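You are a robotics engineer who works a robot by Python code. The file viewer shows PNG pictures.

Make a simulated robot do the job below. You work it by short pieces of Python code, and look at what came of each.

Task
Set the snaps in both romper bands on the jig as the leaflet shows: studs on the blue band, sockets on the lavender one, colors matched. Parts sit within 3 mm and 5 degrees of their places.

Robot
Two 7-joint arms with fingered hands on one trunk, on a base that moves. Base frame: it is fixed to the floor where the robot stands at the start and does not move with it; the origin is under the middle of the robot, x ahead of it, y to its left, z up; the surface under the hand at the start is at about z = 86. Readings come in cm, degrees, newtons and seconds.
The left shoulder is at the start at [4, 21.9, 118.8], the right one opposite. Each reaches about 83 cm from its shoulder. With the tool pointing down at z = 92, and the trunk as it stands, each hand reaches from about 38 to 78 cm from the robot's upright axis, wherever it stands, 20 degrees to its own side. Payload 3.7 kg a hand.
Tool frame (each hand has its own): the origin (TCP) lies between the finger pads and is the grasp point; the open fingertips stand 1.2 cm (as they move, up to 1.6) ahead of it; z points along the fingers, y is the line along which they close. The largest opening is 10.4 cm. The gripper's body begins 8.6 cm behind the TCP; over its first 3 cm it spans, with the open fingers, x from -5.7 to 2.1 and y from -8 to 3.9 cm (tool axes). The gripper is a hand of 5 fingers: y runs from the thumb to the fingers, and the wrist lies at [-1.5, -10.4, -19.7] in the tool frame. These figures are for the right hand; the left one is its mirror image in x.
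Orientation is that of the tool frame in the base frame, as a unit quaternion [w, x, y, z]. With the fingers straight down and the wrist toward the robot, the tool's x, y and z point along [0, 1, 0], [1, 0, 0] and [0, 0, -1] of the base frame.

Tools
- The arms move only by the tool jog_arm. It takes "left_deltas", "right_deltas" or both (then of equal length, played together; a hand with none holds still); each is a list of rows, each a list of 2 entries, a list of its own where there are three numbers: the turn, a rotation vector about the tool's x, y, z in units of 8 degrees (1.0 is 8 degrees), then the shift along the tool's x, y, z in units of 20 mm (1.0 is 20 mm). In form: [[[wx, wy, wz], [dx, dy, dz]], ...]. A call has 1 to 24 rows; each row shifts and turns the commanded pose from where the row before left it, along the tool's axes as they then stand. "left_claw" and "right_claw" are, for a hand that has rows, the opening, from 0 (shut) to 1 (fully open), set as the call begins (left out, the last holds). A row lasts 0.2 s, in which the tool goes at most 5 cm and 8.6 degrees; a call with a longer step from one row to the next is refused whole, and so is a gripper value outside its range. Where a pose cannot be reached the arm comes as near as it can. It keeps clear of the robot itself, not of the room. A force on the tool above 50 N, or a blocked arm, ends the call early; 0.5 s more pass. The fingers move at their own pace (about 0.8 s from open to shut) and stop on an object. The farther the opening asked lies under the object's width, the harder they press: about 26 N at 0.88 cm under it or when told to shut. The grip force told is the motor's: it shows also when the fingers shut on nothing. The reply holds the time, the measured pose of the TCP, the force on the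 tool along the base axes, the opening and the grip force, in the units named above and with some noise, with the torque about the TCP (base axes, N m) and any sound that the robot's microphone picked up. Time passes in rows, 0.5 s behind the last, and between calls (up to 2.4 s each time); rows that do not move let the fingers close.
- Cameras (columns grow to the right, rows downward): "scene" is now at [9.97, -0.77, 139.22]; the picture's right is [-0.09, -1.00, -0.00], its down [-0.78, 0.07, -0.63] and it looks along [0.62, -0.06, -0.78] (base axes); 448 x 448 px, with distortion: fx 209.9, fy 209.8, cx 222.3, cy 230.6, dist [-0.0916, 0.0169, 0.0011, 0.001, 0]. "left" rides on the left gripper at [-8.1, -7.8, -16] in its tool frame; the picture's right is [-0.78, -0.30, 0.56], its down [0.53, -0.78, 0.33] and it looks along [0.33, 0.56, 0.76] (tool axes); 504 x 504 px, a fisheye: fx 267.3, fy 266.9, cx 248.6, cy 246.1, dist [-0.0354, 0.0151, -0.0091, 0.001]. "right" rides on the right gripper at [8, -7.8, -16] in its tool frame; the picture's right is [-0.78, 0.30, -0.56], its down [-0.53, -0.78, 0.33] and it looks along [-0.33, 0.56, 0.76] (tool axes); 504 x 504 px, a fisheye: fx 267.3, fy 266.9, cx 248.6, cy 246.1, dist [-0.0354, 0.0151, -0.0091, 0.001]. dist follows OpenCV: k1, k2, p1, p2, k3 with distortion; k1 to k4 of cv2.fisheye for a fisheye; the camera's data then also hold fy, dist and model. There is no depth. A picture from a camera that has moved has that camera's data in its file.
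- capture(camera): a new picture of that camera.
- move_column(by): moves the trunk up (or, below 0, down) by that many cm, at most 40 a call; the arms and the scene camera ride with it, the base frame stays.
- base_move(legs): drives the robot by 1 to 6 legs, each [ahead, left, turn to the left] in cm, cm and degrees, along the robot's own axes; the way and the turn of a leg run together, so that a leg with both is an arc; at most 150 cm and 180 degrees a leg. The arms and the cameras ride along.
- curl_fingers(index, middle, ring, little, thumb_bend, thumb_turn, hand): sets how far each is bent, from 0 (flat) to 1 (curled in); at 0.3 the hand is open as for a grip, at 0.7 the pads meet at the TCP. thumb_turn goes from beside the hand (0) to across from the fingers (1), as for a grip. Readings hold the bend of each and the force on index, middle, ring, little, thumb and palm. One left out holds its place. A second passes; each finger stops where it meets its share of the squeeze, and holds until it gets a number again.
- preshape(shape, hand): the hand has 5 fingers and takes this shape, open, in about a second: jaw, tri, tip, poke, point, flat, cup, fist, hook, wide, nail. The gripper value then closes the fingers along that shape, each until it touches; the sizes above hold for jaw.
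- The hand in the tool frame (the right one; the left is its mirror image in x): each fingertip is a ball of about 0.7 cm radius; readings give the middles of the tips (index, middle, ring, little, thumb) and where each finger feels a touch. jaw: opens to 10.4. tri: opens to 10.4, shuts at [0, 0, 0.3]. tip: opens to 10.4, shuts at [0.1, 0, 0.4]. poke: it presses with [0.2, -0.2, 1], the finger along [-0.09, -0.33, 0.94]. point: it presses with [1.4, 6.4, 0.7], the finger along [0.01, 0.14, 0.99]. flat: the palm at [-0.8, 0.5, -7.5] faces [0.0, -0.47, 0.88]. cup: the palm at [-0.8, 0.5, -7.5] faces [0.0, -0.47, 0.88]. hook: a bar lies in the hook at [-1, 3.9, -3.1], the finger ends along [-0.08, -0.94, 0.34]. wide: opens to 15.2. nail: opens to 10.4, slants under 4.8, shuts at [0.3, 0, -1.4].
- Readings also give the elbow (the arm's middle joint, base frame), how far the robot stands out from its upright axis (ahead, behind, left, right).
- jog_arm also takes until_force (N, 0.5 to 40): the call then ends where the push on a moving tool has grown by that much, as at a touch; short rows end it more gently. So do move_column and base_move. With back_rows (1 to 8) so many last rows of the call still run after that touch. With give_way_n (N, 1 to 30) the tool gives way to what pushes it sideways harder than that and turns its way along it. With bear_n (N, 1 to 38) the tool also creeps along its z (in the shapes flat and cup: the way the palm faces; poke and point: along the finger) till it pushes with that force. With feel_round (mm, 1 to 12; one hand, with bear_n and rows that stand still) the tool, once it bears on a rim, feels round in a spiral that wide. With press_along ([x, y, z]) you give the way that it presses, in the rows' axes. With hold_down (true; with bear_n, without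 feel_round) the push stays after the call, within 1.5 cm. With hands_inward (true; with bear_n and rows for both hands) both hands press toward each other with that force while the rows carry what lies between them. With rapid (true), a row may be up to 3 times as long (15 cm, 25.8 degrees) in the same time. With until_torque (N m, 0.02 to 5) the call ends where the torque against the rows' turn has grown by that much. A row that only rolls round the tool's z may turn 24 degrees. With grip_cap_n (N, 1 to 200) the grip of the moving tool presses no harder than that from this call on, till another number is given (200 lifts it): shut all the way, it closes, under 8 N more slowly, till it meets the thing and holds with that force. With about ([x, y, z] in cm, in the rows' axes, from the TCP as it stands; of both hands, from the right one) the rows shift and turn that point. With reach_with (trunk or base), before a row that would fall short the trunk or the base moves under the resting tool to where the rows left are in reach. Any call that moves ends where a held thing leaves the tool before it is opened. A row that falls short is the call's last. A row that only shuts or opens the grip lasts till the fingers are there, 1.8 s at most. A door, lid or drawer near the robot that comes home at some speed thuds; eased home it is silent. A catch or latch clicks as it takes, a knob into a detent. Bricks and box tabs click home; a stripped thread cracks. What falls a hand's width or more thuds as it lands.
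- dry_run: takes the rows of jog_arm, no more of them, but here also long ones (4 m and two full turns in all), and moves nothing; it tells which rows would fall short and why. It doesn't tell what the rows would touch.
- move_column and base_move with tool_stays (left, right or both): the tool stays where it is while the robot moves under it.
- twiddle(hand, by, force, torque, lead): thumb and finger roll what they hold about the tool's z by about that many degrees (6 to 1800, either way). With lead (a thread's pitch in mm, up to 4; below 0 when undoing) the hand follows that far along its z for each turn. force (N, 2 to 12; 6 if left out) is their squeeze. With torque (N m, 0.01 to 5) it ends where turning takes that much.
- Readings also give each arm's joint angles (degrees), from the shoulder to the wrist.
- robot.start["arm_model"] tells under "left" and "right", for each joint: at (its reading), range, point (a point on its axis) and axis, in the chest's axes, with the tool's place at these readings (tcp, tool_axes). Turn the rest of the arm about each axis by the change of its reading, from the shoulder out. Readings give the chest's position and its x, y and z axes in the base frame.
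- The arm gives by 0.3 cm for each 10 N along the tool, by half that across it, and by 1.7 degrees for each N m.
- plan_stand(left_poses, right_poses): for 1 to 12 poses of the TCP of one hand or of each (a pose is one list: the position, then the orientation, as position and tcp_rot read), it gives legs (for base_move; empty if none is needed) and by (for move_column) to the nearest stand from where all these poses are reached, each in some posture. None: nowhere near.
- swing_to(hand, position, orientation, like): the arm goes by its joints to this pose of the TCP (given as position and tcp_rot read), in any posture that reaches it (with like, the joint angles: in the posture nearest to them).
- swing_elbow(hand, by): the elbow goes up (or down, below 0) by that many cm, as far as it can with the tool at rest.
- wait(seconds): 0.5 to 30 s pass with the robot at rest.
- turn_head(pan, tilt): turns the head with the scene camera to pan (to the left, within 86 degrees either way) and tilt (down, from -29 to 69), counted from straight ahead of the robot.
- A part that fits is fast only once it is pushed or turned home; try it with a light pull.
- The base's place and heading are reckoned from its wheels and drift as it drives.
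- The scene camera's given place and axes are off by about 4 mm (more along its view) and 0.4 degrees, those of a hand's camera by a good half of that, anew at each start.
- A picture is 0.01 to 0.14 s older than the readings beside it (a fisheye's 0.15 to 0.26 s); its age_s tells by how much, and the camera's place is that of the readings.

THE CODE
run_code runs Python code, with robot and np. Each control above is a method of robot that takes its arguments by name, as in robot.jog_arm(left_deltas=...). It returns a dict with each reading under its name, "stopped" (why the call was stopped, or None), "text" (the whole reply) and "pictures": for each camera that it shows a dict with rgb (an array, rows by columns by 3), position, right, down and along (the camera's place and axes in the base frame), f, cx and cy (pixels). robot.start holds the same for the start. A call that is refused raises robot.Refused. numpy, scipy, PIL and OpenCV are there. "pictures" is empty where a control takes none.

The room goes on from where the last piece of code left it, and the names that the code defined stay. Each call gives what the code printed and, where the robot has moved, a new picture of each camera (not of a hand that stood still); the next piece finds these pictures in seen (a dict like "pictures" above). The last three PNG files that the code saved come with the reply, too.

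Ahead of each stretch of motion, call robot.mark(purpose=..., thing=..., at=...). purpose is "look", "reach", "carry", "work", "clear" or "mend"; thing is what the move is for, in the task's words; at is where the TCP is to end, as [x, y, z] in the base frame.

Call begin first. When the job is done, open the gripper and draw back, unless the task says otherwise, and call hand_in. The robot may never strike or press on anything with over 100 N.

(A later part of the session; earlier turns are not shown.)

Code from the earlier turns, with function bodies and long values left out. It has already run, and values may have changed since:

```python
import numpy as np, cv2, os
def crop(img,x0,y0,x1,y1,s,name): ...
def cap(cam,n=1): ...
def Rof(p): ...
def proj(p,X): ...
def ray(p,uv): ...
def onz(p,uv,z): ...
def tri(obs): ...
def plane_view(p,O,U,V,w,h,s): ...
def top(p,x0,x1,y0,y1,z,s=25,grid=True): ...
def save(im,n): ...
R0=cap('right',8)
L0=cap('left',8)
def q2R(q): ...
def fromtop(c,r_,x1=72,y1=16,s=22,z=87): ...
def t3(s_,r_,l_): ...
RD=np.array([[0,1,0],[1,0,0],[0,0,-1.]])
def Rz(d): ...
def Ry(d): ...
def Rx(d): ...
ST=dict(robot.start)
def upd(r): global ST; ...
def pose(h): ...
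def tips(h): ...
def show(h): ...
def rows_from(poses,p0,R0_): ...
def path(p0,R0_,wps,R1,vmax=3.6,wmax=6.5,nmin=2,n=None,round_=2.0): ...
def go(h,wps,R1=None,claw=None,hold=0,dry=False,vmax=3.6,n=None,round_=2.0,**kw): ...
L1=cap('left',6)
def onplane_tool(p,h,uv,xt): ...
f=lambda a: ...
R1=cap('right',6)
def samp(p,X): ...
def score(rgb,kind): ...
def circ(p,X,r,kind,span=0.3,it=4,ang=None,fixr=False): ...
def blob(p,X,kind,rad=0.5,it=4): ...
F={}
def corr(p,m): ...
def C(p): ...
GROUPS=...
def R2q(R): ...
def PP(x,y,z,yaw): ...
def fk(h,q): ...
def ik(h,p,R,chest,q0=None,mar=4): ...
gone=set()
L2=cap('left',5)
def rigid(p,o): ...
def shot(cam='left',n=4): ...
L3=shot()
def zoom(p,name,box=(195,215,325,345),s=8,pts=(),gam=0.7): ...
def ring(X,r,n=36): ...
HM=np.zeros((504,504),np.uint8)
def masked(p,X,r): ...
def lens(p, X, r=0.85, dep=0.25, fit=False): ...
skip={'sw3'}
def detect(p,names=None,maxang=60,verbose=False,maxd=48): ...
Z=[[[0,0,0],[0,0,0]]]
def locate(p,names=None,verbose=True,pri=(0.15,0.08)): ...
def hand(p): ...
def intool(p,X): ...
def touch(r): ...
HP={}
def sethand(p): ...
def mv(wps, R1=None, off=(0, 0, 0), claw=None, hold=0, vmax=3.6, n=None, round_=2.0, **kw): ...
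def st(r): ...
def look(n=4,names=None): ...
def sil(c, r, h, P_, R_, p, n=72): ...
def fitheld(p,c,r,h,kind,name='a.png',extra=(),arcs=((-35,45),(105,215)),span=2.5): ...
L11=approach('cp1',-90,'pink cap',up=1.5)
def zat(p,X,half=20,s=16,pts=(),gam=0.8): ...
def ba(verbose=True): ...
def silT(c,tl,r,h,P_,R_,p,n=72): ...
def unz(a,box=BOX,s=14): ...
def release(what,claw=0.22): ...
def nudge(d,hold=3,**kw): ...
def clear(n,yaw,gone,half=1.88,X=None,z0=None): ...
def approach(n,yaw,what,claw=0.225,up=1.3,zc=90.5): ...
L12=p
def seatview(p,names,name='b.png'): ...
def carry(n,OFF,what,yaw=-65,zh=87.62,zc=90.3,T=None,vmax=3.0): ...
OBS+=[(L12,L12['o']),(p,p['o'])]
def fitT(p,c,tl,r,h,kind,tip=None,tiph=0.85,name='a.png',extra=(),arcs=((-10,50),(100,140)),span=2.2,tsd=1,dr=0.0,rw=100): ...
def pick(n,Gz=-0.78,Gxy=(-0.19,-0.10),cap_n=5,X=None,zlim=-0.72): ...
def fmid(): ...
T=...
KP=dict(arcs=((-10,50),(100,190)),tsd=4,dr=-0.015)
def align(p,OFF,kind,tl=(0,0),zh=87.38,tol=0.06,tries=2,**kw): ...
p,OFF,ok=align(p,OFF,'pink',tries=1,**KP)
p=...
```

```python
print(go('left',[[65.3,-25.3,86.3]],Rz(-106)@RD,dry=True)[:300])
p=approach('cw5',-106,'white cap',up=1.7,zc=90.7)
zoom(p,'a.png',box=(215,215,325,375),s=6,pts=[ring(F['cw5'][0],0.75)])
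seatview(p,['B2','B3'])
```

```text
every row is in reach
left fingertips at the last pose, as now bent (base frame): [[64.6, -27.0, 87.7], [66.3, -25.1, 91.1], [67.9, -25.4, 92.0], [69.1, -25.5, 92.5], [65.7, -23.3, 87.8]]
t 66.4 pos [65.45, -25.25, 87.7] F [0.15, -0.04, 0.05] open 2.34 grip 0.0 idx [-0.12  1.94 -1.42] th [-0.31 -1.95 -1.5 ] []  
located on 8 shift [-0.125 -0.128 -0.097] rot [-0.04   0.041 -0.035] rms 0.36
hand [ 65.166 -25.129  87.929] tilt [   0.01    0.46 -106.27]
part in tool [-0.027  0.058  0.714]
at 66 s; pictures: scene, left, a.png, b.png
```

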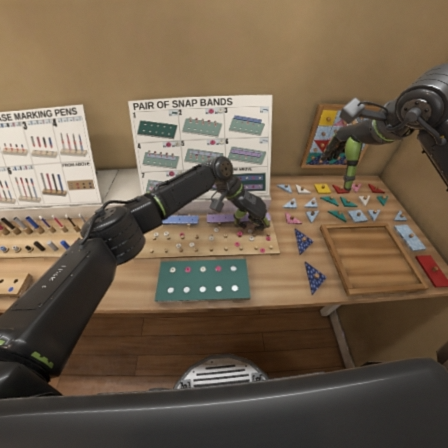

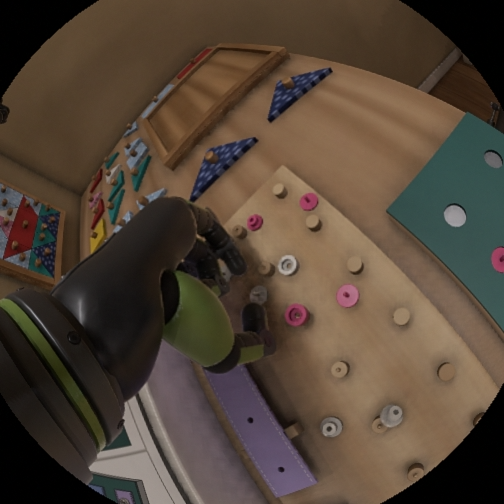

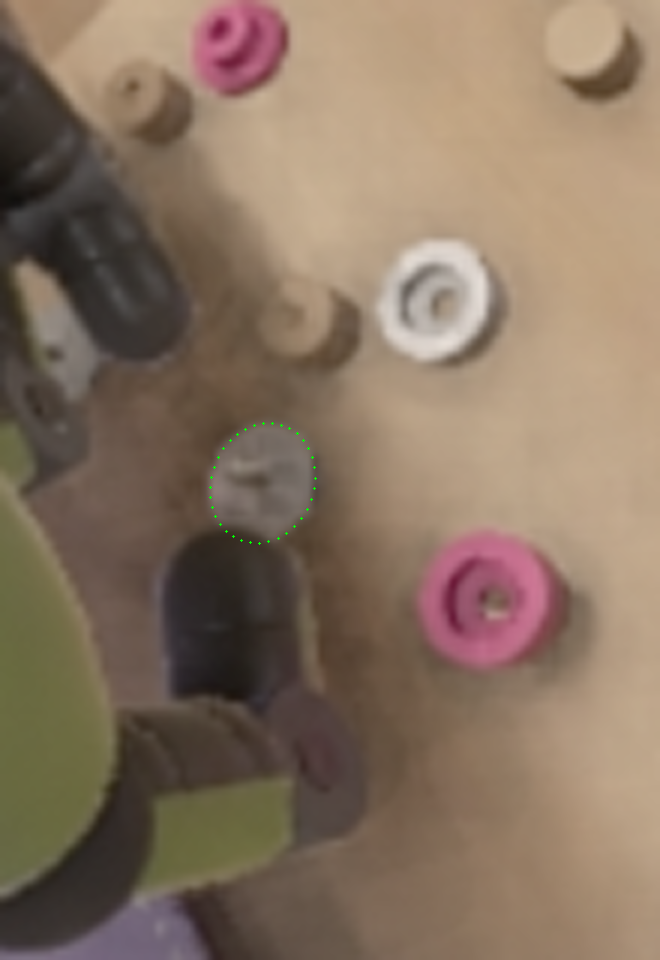

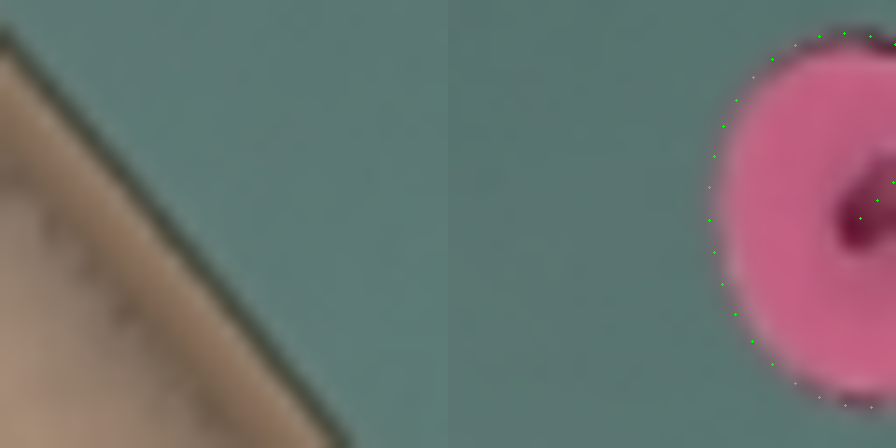

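```python
OBS.append((p,p['o']))
F['sp2'],F['kp2']=F['kp2'],F['sp2']
for _,o in OBS:
    a,b=o.pop('sp2',None),o.pop('kp2',None)
    if a is not None: o['kp2']=a
    if b is not None: o['sp2']=b
ba(); sethand(p); print(intool(p,F['cw5'][0]),F['sp2'][0],F['kp2'][0]); L13=p
p,ok=pick('cw5',Gxy=(-0.17,-0.08))
if ok:
    T=F['B4'][0]; OFF=np.array([-0.2,fmid()[1]-0.04,-0.78])
    p=carry('B4',OFF,'white cap',zc=90.6)
    OFF,tl=fitT(p,[-0.2,fmid()[1]-0.04,-0.78],[0,0],0.75,0.22,'white',extra=[ring(T+[0,0,.125],0.8)])
    print(intool(p,T)-OFF)
```

```text
cost 177 453
L [ 0.01  -0.045  0.154 -0.031  0.018  0.189]
rms [0.1, 0.06, 0.08, 0.07, 0.03, 0.05, 0.03, 0.03, 0.09, 0.08, 0.04, 0.06, 0.09, 0.25]
[-0.046  0.058  0.688] [ 61.734 -30.276  87.082] [ 63.673 -21.635  88.052]
t 67.7 pos [65.41, -25.42, 86.34] F [0.0, -0.5, -1.0] open 2.34 grip 0.1 idx [-0.12  1.94 -1.42] th [-0.31 -1.95 -1.5 ] []  
t 68.6 pos [65.53, -25.42, 86.09] F [0.15, 0.19, 1.1] open 2.34 grip 0.0 idx [-0.25  1.81 -1.43] th [-0.19 -1.92 -1.44] ['left_touch: [[-0.62, 1.41, -0.66], -, -, -, [-0.17, -1.92, -0.75]]']  
located on 8 shift [-0.079  0.139  0.043] rot [-0.004  0.049  0.032] rms 0.33
hand [ 65.379 -25.188  86.348] tilt [   0.      0.34 -106.1 ]
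before closing [-0.211  0.007 -0.876]
t 70.1 pos [65.53, -25.46, 86.1] F [0.1, -0.98, 3.59] open 1.01 grip 5.2 idx [-0.37  1.1  -1.35] th [-0.3  -1.46 -1.45] ['left_touch: [[-0.33, 0.91, -0.81], -, -, -, [-0.25, -0.86, -0.8]]']  
located on 8 shift [-0.079  0.127  0.023] rot [0.001 0.025 0.016] rms 0.34
hand [ 65.385 -25.244  86.344] tilt [  -0.08    0.31 -106.06]
part was at [-0.232 -0.045 -0.88 ]
t 73.3 pos [52.6, -18.51, 87.24] F [0.2, -0.46, -0.28] open 0.93 grip 5.3 idx [-0.37  1.1  -1.35] th [-0.3  -1.46 -1.45] ['left_touch: [[-0.13, 0.61, -0.87], -, -, -, [-0.31, -0.88, -0.9]]']  
located on 3 shift [-0.07   0.122  0.01 ] rot [-0.039  0.005 -0.063] rms 0.03
hand [ 52.488 -18.423  87.522] tilt [ -0.17  -0.26 -65.08]
target in tool [-0.178 -0.257 -0.134]
held [-0.212 -0.157 -0.78 ] tilt [0.036 0.046] res 0.07 finger mid [-0.335 -0.18  -1.4  ]
[ 0.034 -0.1    0.646]
at 73 s; pictures: scene, left, c.png, a.png
```

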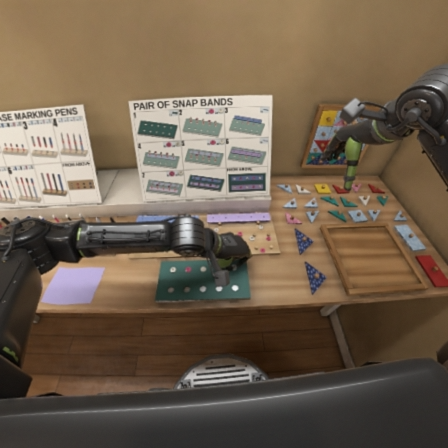

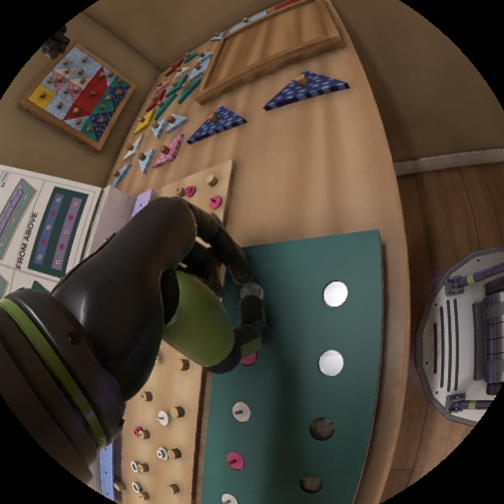

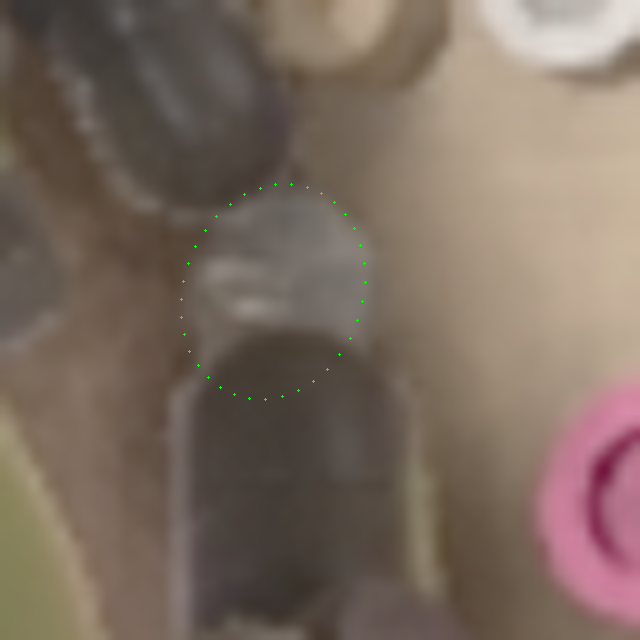

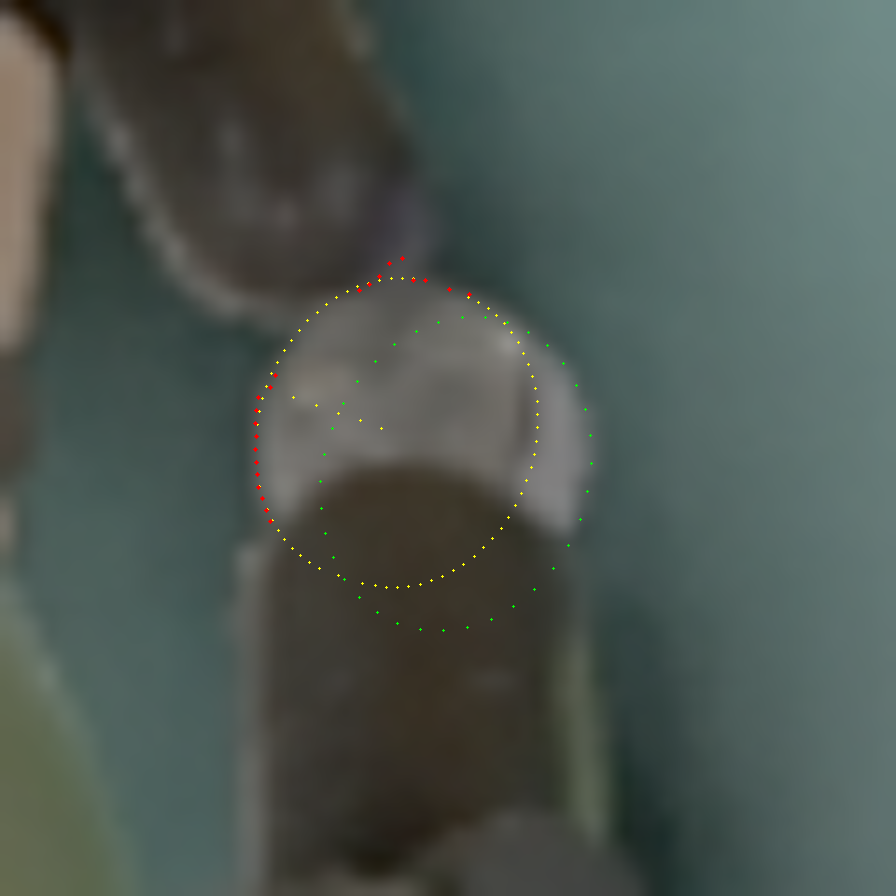

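```python
def addcap(d,col):
    F['q'+d]=[F[d][0]+[0,0,0.13],'capw' if col=='w' else 'pink',0.75]
_score=score
def score(rgb,kind):
    if kind=='capw': return np.sqrt(np.maximum(rgb[...,0],1))*10
    if kind=='pink': return rgb[...,0]*0.85-rgb[...,1]
    return _score(rgb,kind)
for d,c_ in(('B0','w'),('B1','p'),('B2','w'),('B3','p')): addcap(d,c_)
GROUPS.append(['q'+d for d in GROUPS[0]])
Lcp2=OBS[-2][0]
for q,ns in((L11,['qB0']),(L12,['qB0','qB1']),(Lcp2,['qB0','qB1','qB2']),(p,['qB0','qB1','qB2'])):
    o=detect(C(q),ns,verbose=True); q['o'].update(o)
OBS.append((p,p['o'])); ba(); sethand(p)
for d in('B0','B1','B2','B3'): print(d,F['q'+d][0],F['q'+d][0]-F[d][0])
T=F['B4'][0]
OFF,tl=fitT(p,[-0.2,-0.2,-0.83],[0,0],0.75,0.22,'white',name=None); print(intool(p,T)-OFF)
skip.add('qB3')
p,OFF,ok=align(p,OFF,'white')
if ok: p=release('white cap')
```

```text
qB0 [ 0.04 -0.07  0.  ] 0.76 0.009 True
qB1 [ 0.04 -0.01  0.  ] 0.78 0.009 True
qB0 [ 0.05 -0.01  0.  ] 0.75 0.006 True
qB1 [ 0.01 -0.03  0.  ] 0.77 0.004 True
qB2 [-0.03 -0.03  0.  ] 0.77 0.009 True
qB1 [0.06 0.01 0.  ] 0.77 0.006 True
qB2 [0.02 0.01 0.  ] 0.76 0.006 True
cost 190 476
L [ 0.001 -0.036  0.141 -0.071  0.002  0.148]
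rms [0.1, 0.06, 0.08, 0.07, 0.03, 0.05, 0.03, 0.03, 0.09, 0.16, 0.04, 0.06, 0.08, 0.25, 0.03]
B0 [53.151 -1.601 87.816] [ 0.064 -0.002  0.166]
B1 [52.901 -5.783 87.823] [ 0.032 -0.016  0.171]
B2 [52.664 -9.929 87.822] [-0.006 -0.002  0.167]
B3 [ 52.43  -14.101  87.78 ] [-0.025  0.006  0.13 ]
held [-0.239 -0.186 -0.83 ] tilt [0.028 0.04 ] res 0.06 finger mid [-0.335 -0.18  -1.4  ]
[ 0.063 -0.069  0.696]
t 74.2 pos [52.56, -18.63, 87.14] F [-0.14, -0.13, -0.11] open 0.93 grip 5.7 idx [-0.37  1.1  -1.35] th [-0.3  -1.46 -1.45] ['left_touch: [[-0.14, 0.63, -0.76], -, -, -, [-0.32, -0.87, -0.92]]']  
located on 5 shift [ 0.06   0.132 -0.057] rot [0.016 0.024 0.067] rms 0.06
hand [ 52.522 -18.432  87.342] tilt [ -0.19  -0.23 -65.09]
held [-0.239 -0.183 -0.83 ] tilt [-0.012  0.039] res 0.08 finger mid [-0.335 -0.18  -1.4  ]
err [ 0.057 -0.077  0.516]
t 75.1 pos [52.57, -18.63, 87.14] F [-0.06, -0.11, 0.26] open 0.93 grip 4.7 idx [-0.37  1.1  -1.35] th [-0.3  -1.46 -1.45] ['left_touch: [[-0.07, 0.61, -0.77], -, -, -, [-0.3, -0.82, -0.89]]']  
located on 5 shift [ 0.055  0.137 -0.059] rot [0.012 0.013 0.074] rms 0.06
hand [ 52.534 -18.42   87.341] tilt [ -0.16  -0.24 -65.08]
held [-0.235 -0.187 -0.83 ] tilt [0.02  0.086] res 0.11 finger mid [-0.335 -0.18  -1.4  ]
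err [ 0.037 -0.066  0.515]
at 75 s; pictures: scene, b.png
```

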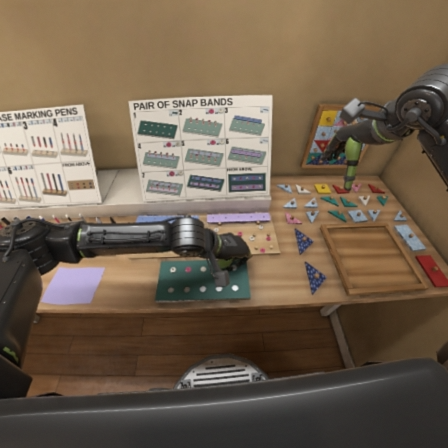

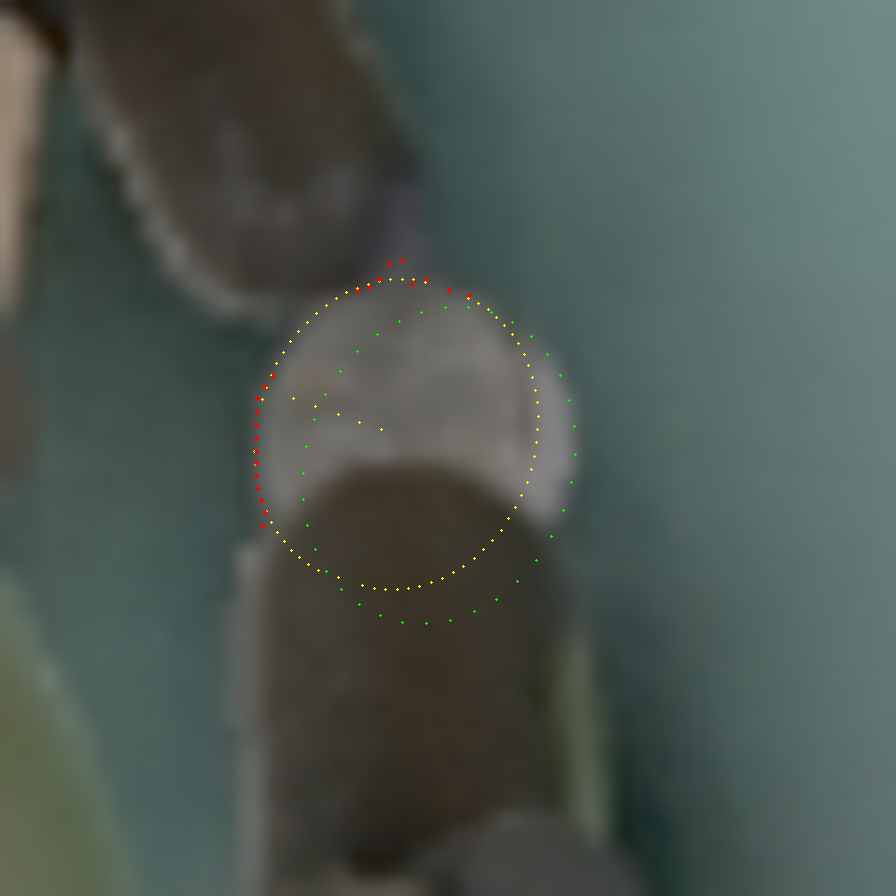

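```python
p,OFF,ok=align(p,OFF,'white',tries=1)
if ok: p=release('white cap')
```

```text
t 76.0 pos [52.55, -18.41, 87.14] F [0.16, -0.17, -0.18] open 0.93 grip 5.1 idx [-0.37  1.1  -1.35] th [-0.3  -1.46 -1.45] ['left_touch: [[-0.1, 0.57, -0.83], -, -, -, [-0.34, -0.88, -0.87]]']  
located on 5 shift [0.033 0.082 0.087] rot [-0.012  0.004  0.022] rms 0.05
hand [ 52.557 -18.299  87.44 ] tilt [ -0.13  -0.24 -65.08]
held [-0.241 -0.192 -0.83 ] tilt [0.052 0.045] res 0.09 finger mid [-0.335 -0.18  -1.4  ]
err [-0.029  0.038  0.615]
t 77.5 pos [52.54, -18.41, 87.13] F [-0.17, 0.28, -0.11] open 2.32 grip 0.0 idx [-0.23  1.92 -1.4 ] th [-0.38 -1.98 -1.51] []  
located on 5 shift [0.037 0.08  0.081] rot [-0.001 -0.002  0.029] rms 0.05
hand [ 52.551 -18.306  87.435] tilt [ -0.14  -0.25 -65.09]
at 78 s; pictures: scene, left, b.png, a.png
```

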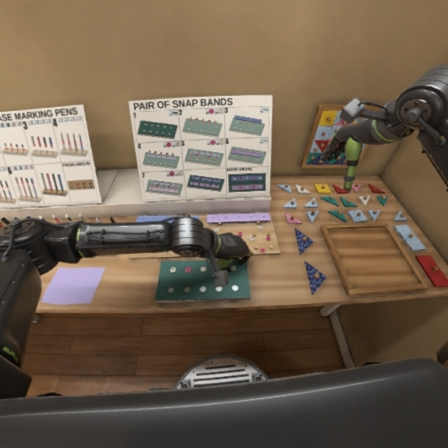

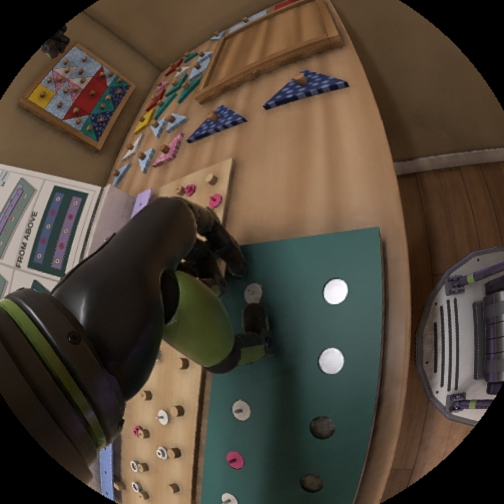

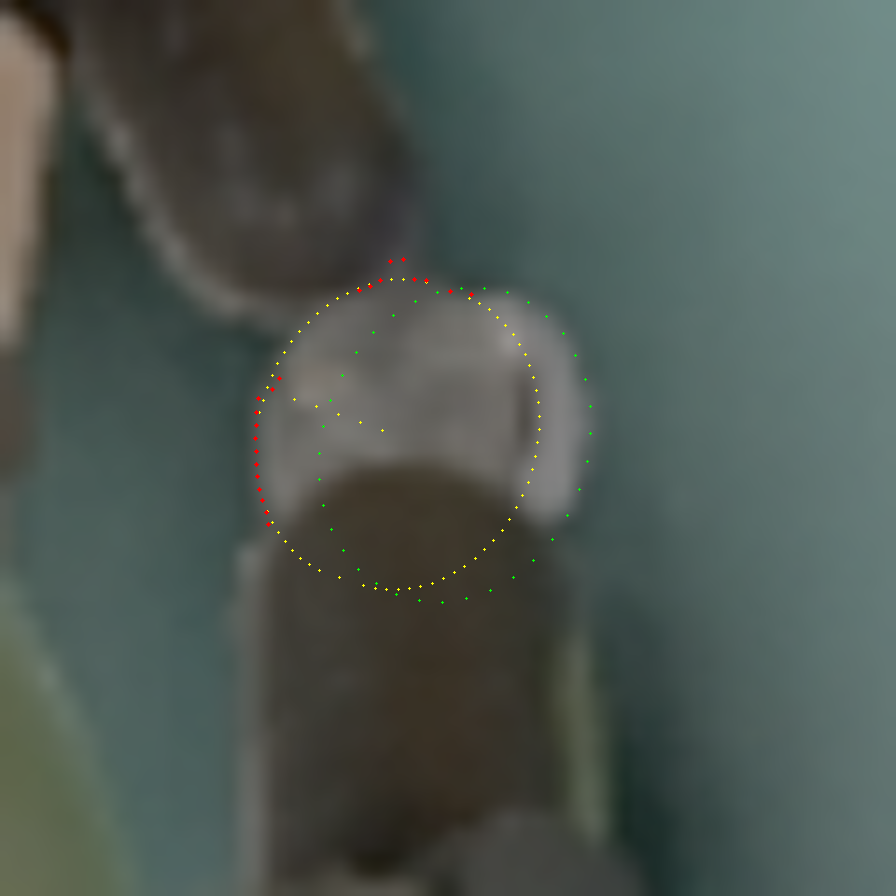

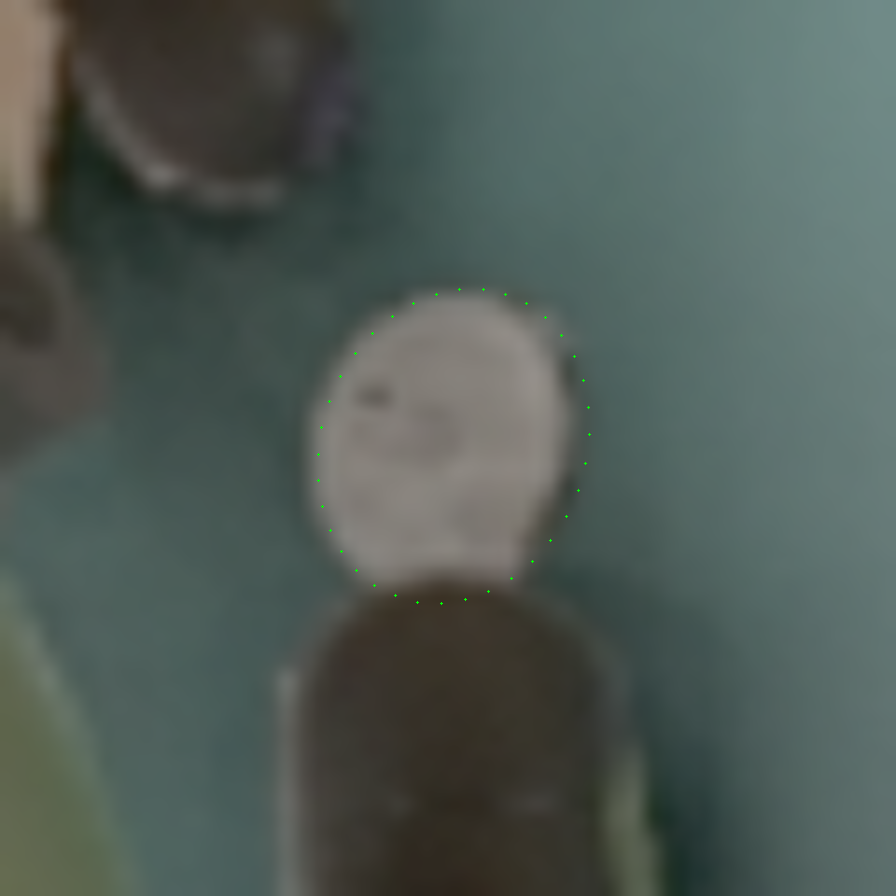

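```python
addcap('B4','w'); skip.discard('qB3'); Llast=p
R1['dp']=R0['dp']
for k in('position','right','down','along'): R1[k]=R0[k]
P1,Rh1=hand(L1)
f6=lambda a:(np.array(a)+0.5)/6-0.5+[170,200]
f8=lambda a:(np.array(a)+0.5)/8-0.5+[0,40]
for nm,a,b in [('pip corner',(215,38),(297,232)),('tip',(402,392),(142,412))]:
    X,e=tri([(C(L1),f6(a)),(C(R1),f8(b))]); print(nm,(X-P1)@Rh1,e)
g=np.clip((R1['f32'][50:125,0:55]/255)**0.5*300,0,255).astype(np.uint8); big=cv2.resize(g,None,fx=14,fy=14,interpolation=cv2.INTER_CUBIC)
for y in np.arange(0,8.1,1):
    for z in np.arange(-10,0.1,1):
        u=(proj(C(R1),P1+Rh1@[-0.2,y,z])[0]-[0,50]+0.5)*14-0.5
        cv2.circle(big,(int(u[0]),int(u[1])),2,(255,0,0) if y==4 or z==-5 else (0,255,0),-1)
save(big,'a.png')
g=np.clip((L1['f32'][185:290,150:260]/255)**0.5*300,0,255).astype(np.uint8); big=cv2.resize(g,None,fx=9,fy=9,interpolation=cv2.INTER_CUBIC)
for y in np.arange(0,8.1,1):
    for z in np.arange(-10,0.1,1):
        u=(proj(C(L1),P1+Rh1@[-0.6,y,z])[0]-[150,185]+0.5)*9-0.5
        cv2.circle(big,(int(u[0]),int(u[1])),2,(255,0,0) if y==4 or z==-5 else (0,255,0),-1)
save(big,'b.png')
ims=[top(C(q),70,80,-12,14,92.1,36) for q in (L0,L2,L3)]
save(np.vstack(ims),'c.png')
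print(F['hb0'][0],F['hb2'][0],F['hb4'][0])
```

```text
pip corner [-0.752  5.832 -3.879] [array([1.2, 0.6]), array([ 0.1, -0.6])]
tip [-0.106  2.093 -1.072] [array([0.3, 0.2]), array([ 0.1, -0.2])]
[72.629  9.685 88.325] [71.809  1.385 88.327] [71.022 -6.917 88.321]
at 78 s; pictures: a.png, b.png, c.png
```

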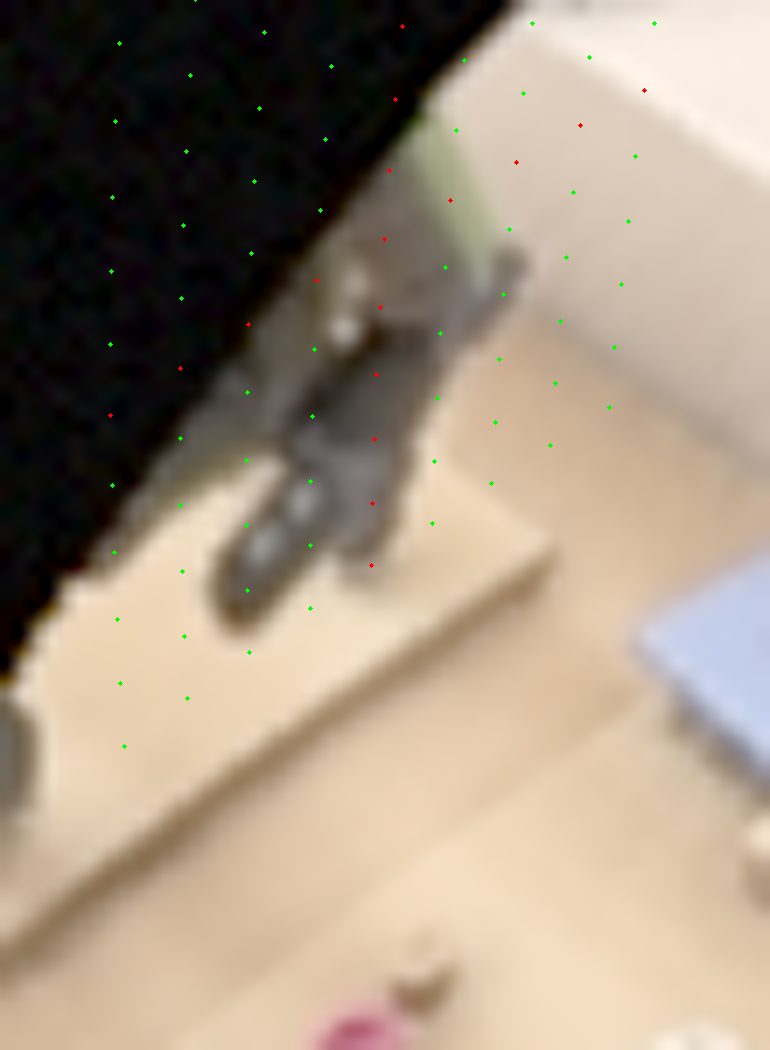

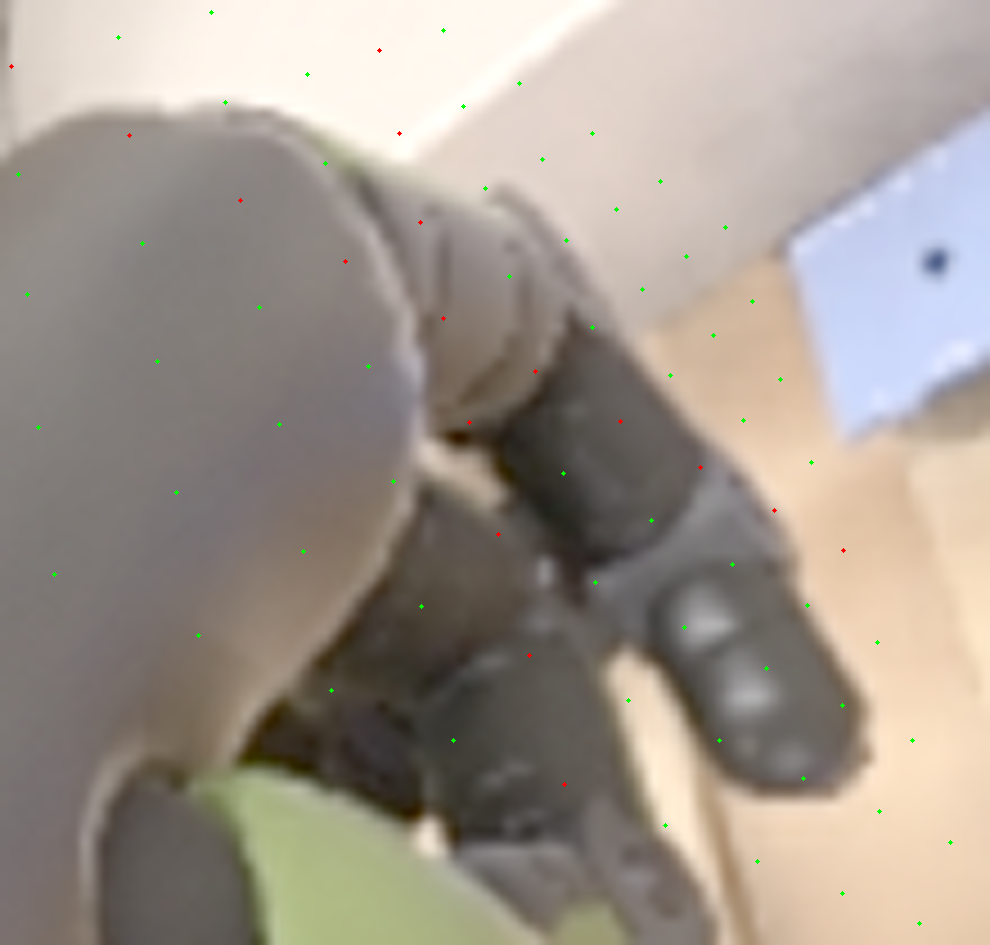

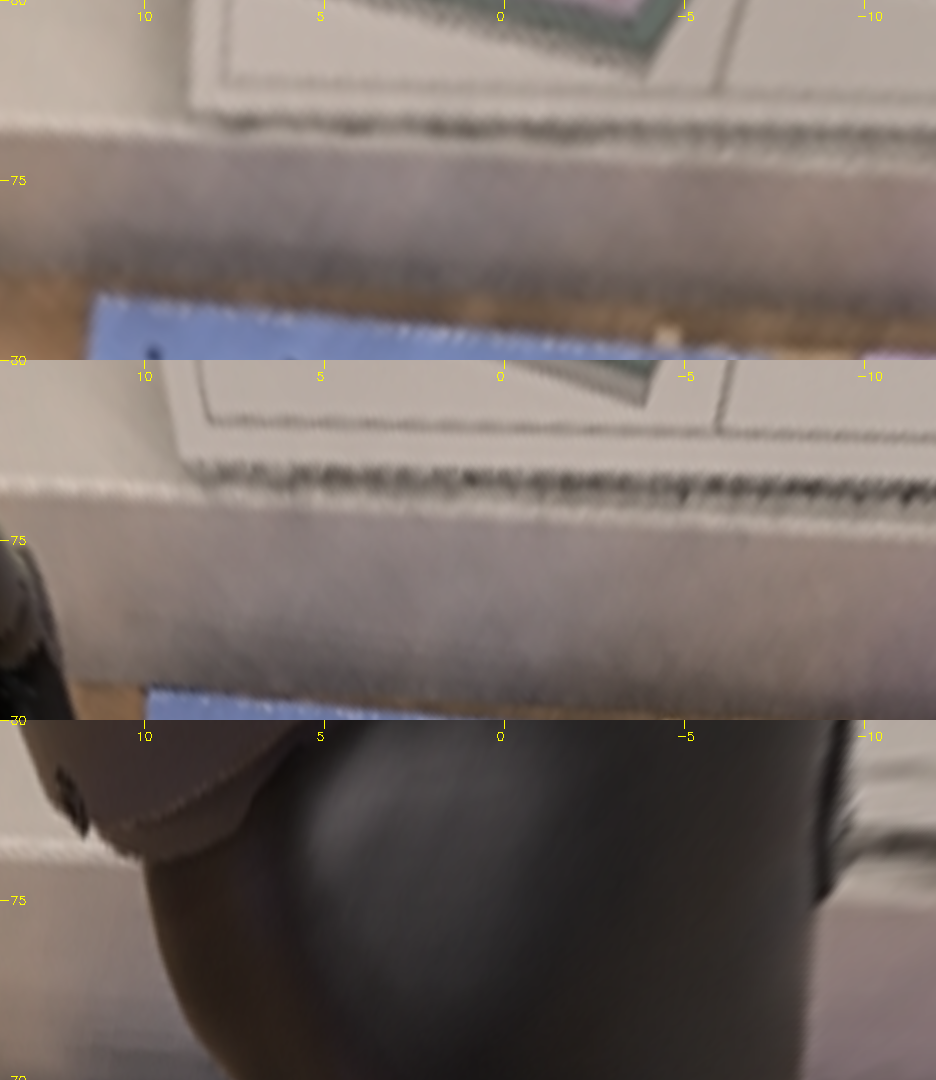

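```python
YB=-np.degrees(np.arctan2(F['hb0'][0][0]-F['hb4'][0][0],F['hb0'][0][1]-F['hb4'][0][1])); print(YB)
sethand(Llast)
robot.mark(purpose='reach',thing='blue band',at=[71.5,1.4,88.8])
s=HP['p']
mv([s+[0,0,3.0],[62,-4,93]],Rz(YB)@RD,round_=2.0,hold=1)
r=upd(robot.preshape(shape='tri',hand='left')); print(r['left_fingertips'],r['left_bend'])
HMN=HM.copy()
cv2.fillPoly(HM,[np.array([(160,270),(215,325),(260,335),(300,360),(298,388),(250,372),(180,345)])],1)
cv2.fillPoly(HM,[np.array([(150,195),(215,200),(255,215),(255,250),(215,262),(170,262)])],1)
p=look(8); L14=p; print(list(p['o']))
seatview(p,['B1','B2','B3','B4'])
```

```text
-5.529297035751526
t 80.6 pos [61.8, -4.02, 92.67] F [-0.2, 0.2, 0.3] open 2.32 grip 0.0 idx [-0.23  1.92 -1.4 ] th [-0.38 -1.98 -1.51] []  
[[-0.81, 5.68, 0.39], [0.88, 5.4, 0.41], [2.46, -0.72, -5.55], [3.59, -0.91, -6.21], [-0.09, -5.91, 0.22]] [0.32, 0.34, 0.95, 0.97, 0.3, 0.97]
located on 23 shift [-0.002  0.112 -0.109] rot [ 0.049 -0.081  0.039] rms 0.22
hand [61.81  -4.    92.905] tilt [ 0.16  0.22 -5.36]
['F0', 'hl0', 'F1', 'hl1', 'F2', 'hl2', 'F3', 'hl3', 'hb4', 'hl4', 'cw1', 'cw3', 'cp3', 'cw6', 'kw3', 'kp2', 'sw2', 'sp1', 'qB0', 'qB1', 'qB2', 'qB3', 'qB4']
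at 83 s; pictures: scene, left, b.png
```

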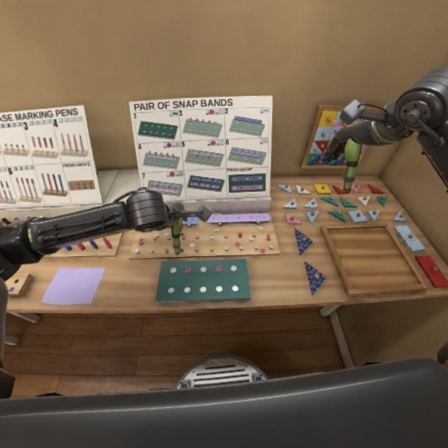

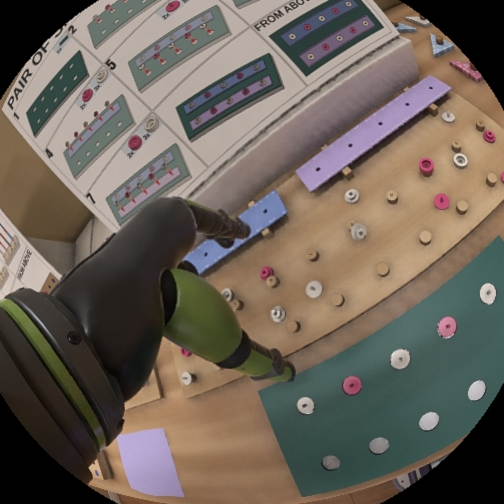

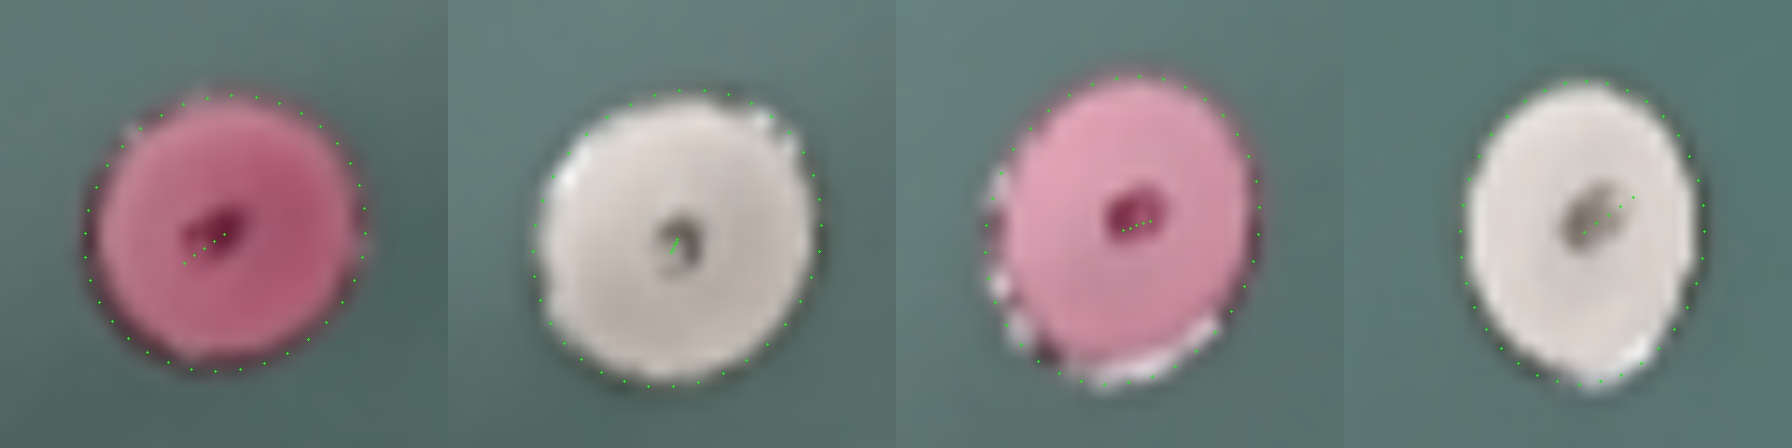

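```python
OBS.append((p,p['o'])); ba(); sethand(p)
for d in('B0','B1','B2','B3','B4'): print(d,F['q'+d][0],F['q'+d][0]-F[d][0])
Rb=Rz(YB)@RD; Xb=F['hb2'][0]
mv([[69,0.5,92.5],[Xb[0]-1.2,Xb[1]+0.1,90.5]],Rb,claw=0.40,hold=2)
HM=HMN.copy(); cv2.fillPoly(HM,[np.array([(160,270),(240,300),(285,310),(290,350),(250,372),(180,345)])],1); cv2.fillPoly(HM,[np.array([(150,195),(215,200),(262,235),(265,280),(215,280),(170,262)])],1)
p=look(8); L15=p; print(p['tips'],ST['left_bend'])
P1,Rh1=hand(p)
g=np.clip((p['f32'][180:360,150:320]/255)**0.5*290,0,255).astype(np.uint8); big=cv2.resize(g,None,fx=6,fy=6,interpolation=cv2.INTER_CUBIC)
for y in np.arange(-6,8.1,1):
    for z in np.arange(-10,1.1,1):
        u=(proj(C(p),P1+Rh1@[-1.1 if y>0 else -0.6,y,z])[0]-[150,180]+0.5)*6-0.5
        cv2.circle(big,(int(u[0]),int(u[1])),2,(255,0,0) if abs(y)==4 or z==-5 else (0,255,0),-1)
save(big,'a.png')
R3=cap('right',5); R3['cam']='right'; print(proj(C(R3),P1))
```

```text
cost 212 524
L [-0.017 -0.037  0.155 -0.056 -0.004  0.161]
rms [0.12, 0.07, 0.09, 0.07, 0.07, 0.05, 0.03, 0.03, 0.09, 0.16, 0.04, 0.06, 0.09, 0.1, 0.03, 0.06]
B0 [53.168 -1.621 87.811] [ 0.062 -0.004  0.161]
B1 [52.917 -5.802 87.823] [ 0.03  -0.015  0.172]
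B2 [52.686 -9.948 87.821] [ 0.    -0.     0.166]
B3 [ 52.505 -14.174  87.818] [ 0.035 -0.045  0.167]
B4 [ 52.289 -18.296  87.818] [0.029 0.002 0.164]
t 87.5 pos [70.63, 1.61, 90.39] F [-0.33, 0.09, 0.37] open 4.1 grip 0.0 idx [-0.96  2.76  0.38] th [-0.02 -2.95  0.32] ['left_touch: [-, [0.91, 5.35, -1.64], -, -, -]']  
located on 12 shift [-0.184  0.057 -0.009] rot [0.078 0.015 0.061] rms 0.12
hand [70.586  1.446 90.585] tilt [ 0.21 -0.02 -5.4 ]
[[-0.96  2.76  0.38]
 [ 0.91  2.68  0.38]
 [ 2.48 -0.78 -5.49]
 [ 3.63 -0.79 -6.19]
 [-0.02 -2.95  0.32]] [0.54, 0.55, 0.95, 0.96, 0.54, 1.0]
[[-15.225 128.291]]
at 87 s; pictures: scene, left, a.png
```

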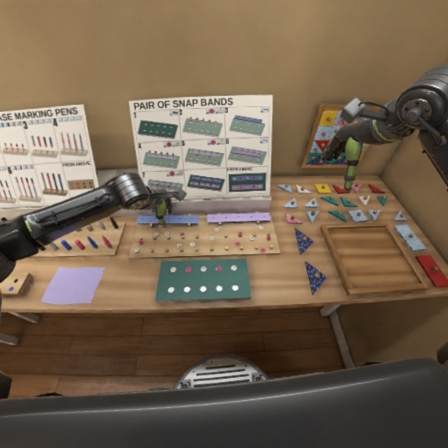

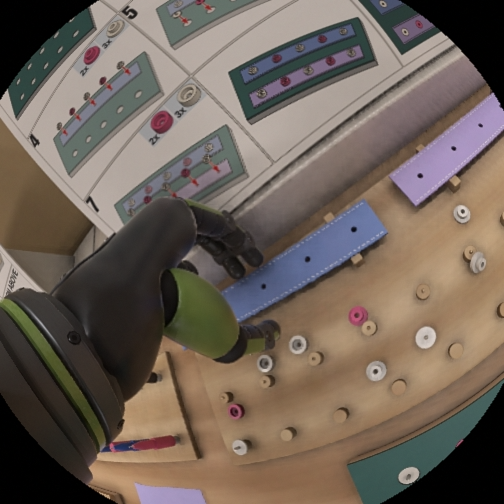

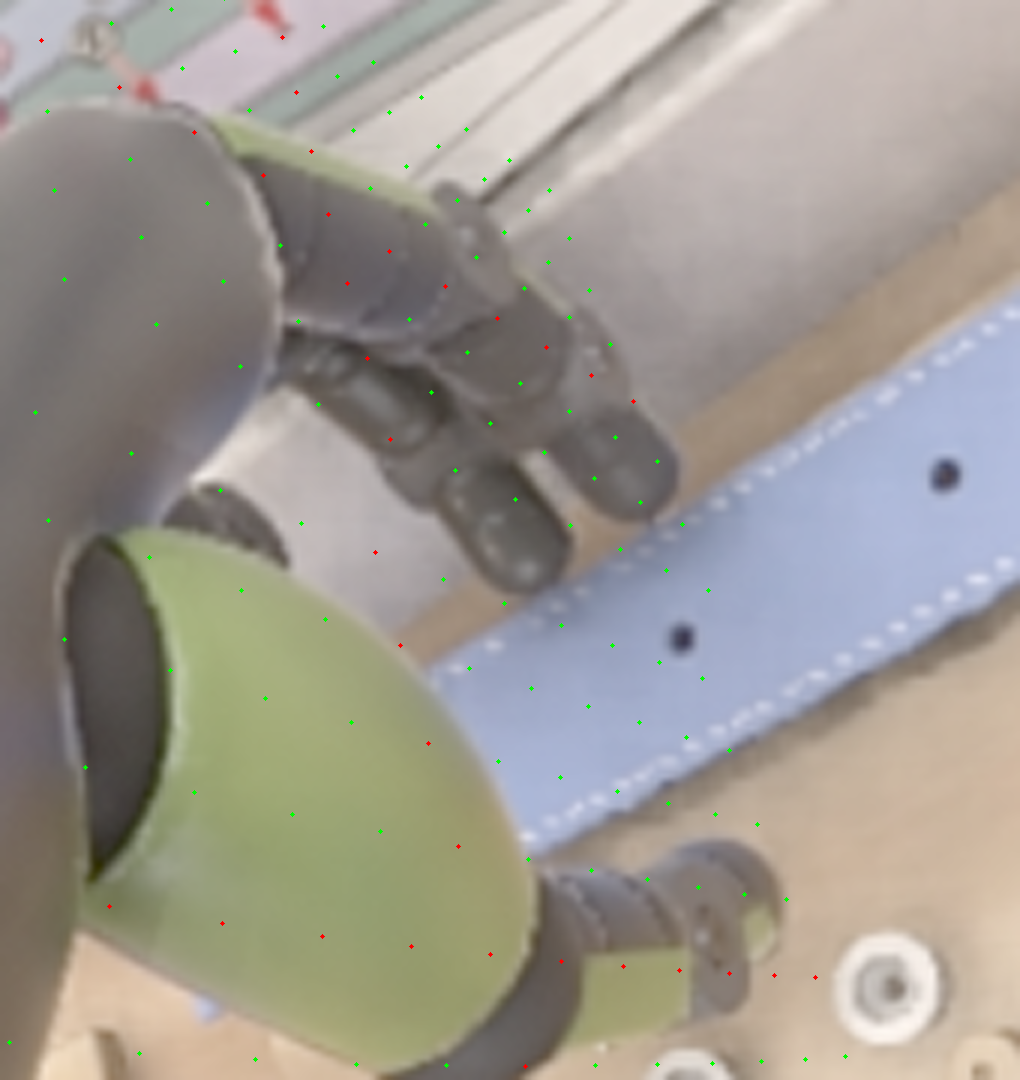

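```python
save(np.vstack([top(C(q),67,76,-11,13,88.2,50) for q in (L2,L15)]),'a.png')
save(top(C(L14),66,75,-35,-11,88.2,50),'b.png')
```

```text
at 87 s; pictures: a.png, b.png
```

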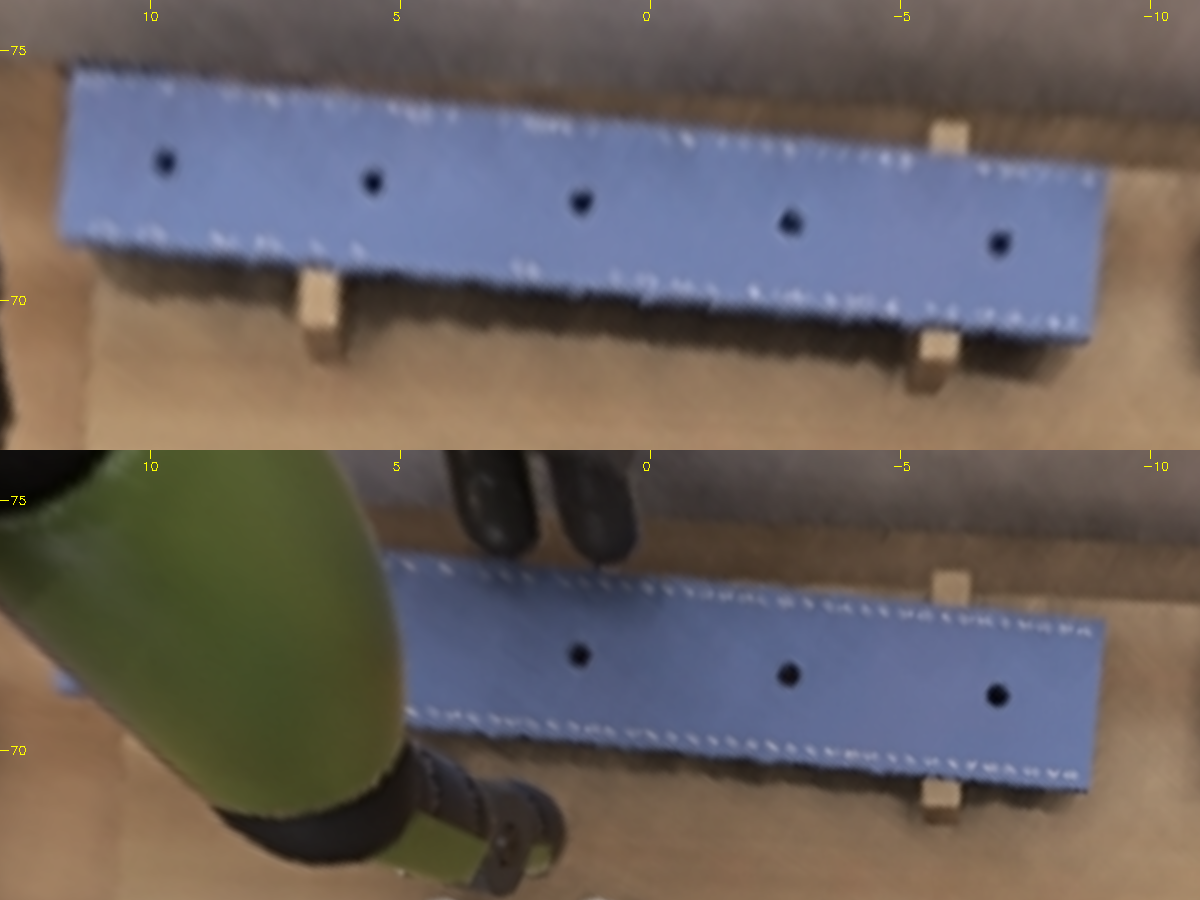

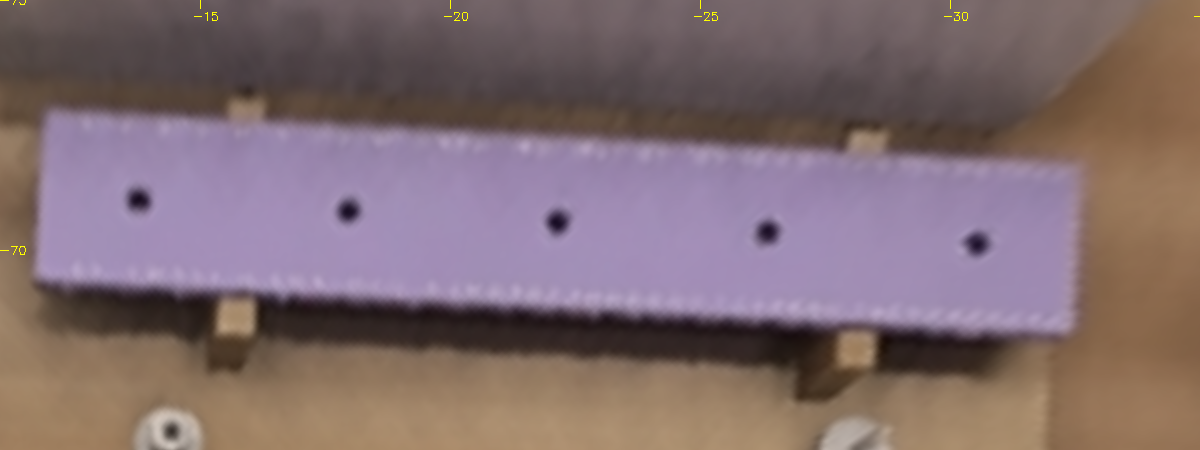

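```python
robot.mark(purpose='work',thing='blue band',at=[68.0,1.6,89.4])
u=Rb[:,1]; A=np.r_[Xb[:2],0]-u*1.95
r=mv([[A[0],A[1],90.45],[A[0],A[1],89.62]],Rb,n=4,round_=0.4)
r=upd(robot.jog_arm(left_deltas=Z*4,bear_n=3)); st(r); print(r['left_finger forces'])
gone.add('hb')
p=look(4); zoom(p,'a.png',box=(200,190,400,360),s=5,pts=[[F['hb%d'%i][0] for i in range(5)]]);
```

```text
t 88.8 pos [70.01, 1.53, 89.38] F [0.2, 0.7, 2.7] open 4.09 grip 0.1 idx [-0.96  2.76  0.38] th [-0.02 -2.95  0.32] ['left_touch: [[-1.3, 2.96, 1.24], [1.25, 2.58, 1.19], -, -, -]']  
t 89.7 pos [70.0, 1.48, 89.37] F [0.13, -0.23, 3.08] open 4.16 grip 0.1 idx [-0.73  2.82  0.44] th [-0.02 -2.95  0.32] ['left_touch: [[-1.24, 2.9, 1.15], [1.2, 2.68, 1.26], -, -, -]']  
[2.2, 0.5, 0.1, 0.1, 0.0, 0.0]
located on 9 shift [-0.198 -0.006 -0.087] rot [-0.002  0.006  0.018] rms 0.11
hand [69.902  1.393 89.68 ] tilt [-0.25 -0.26 -5.4 ]
at 90 s; pictures: scene, left, a.png
```

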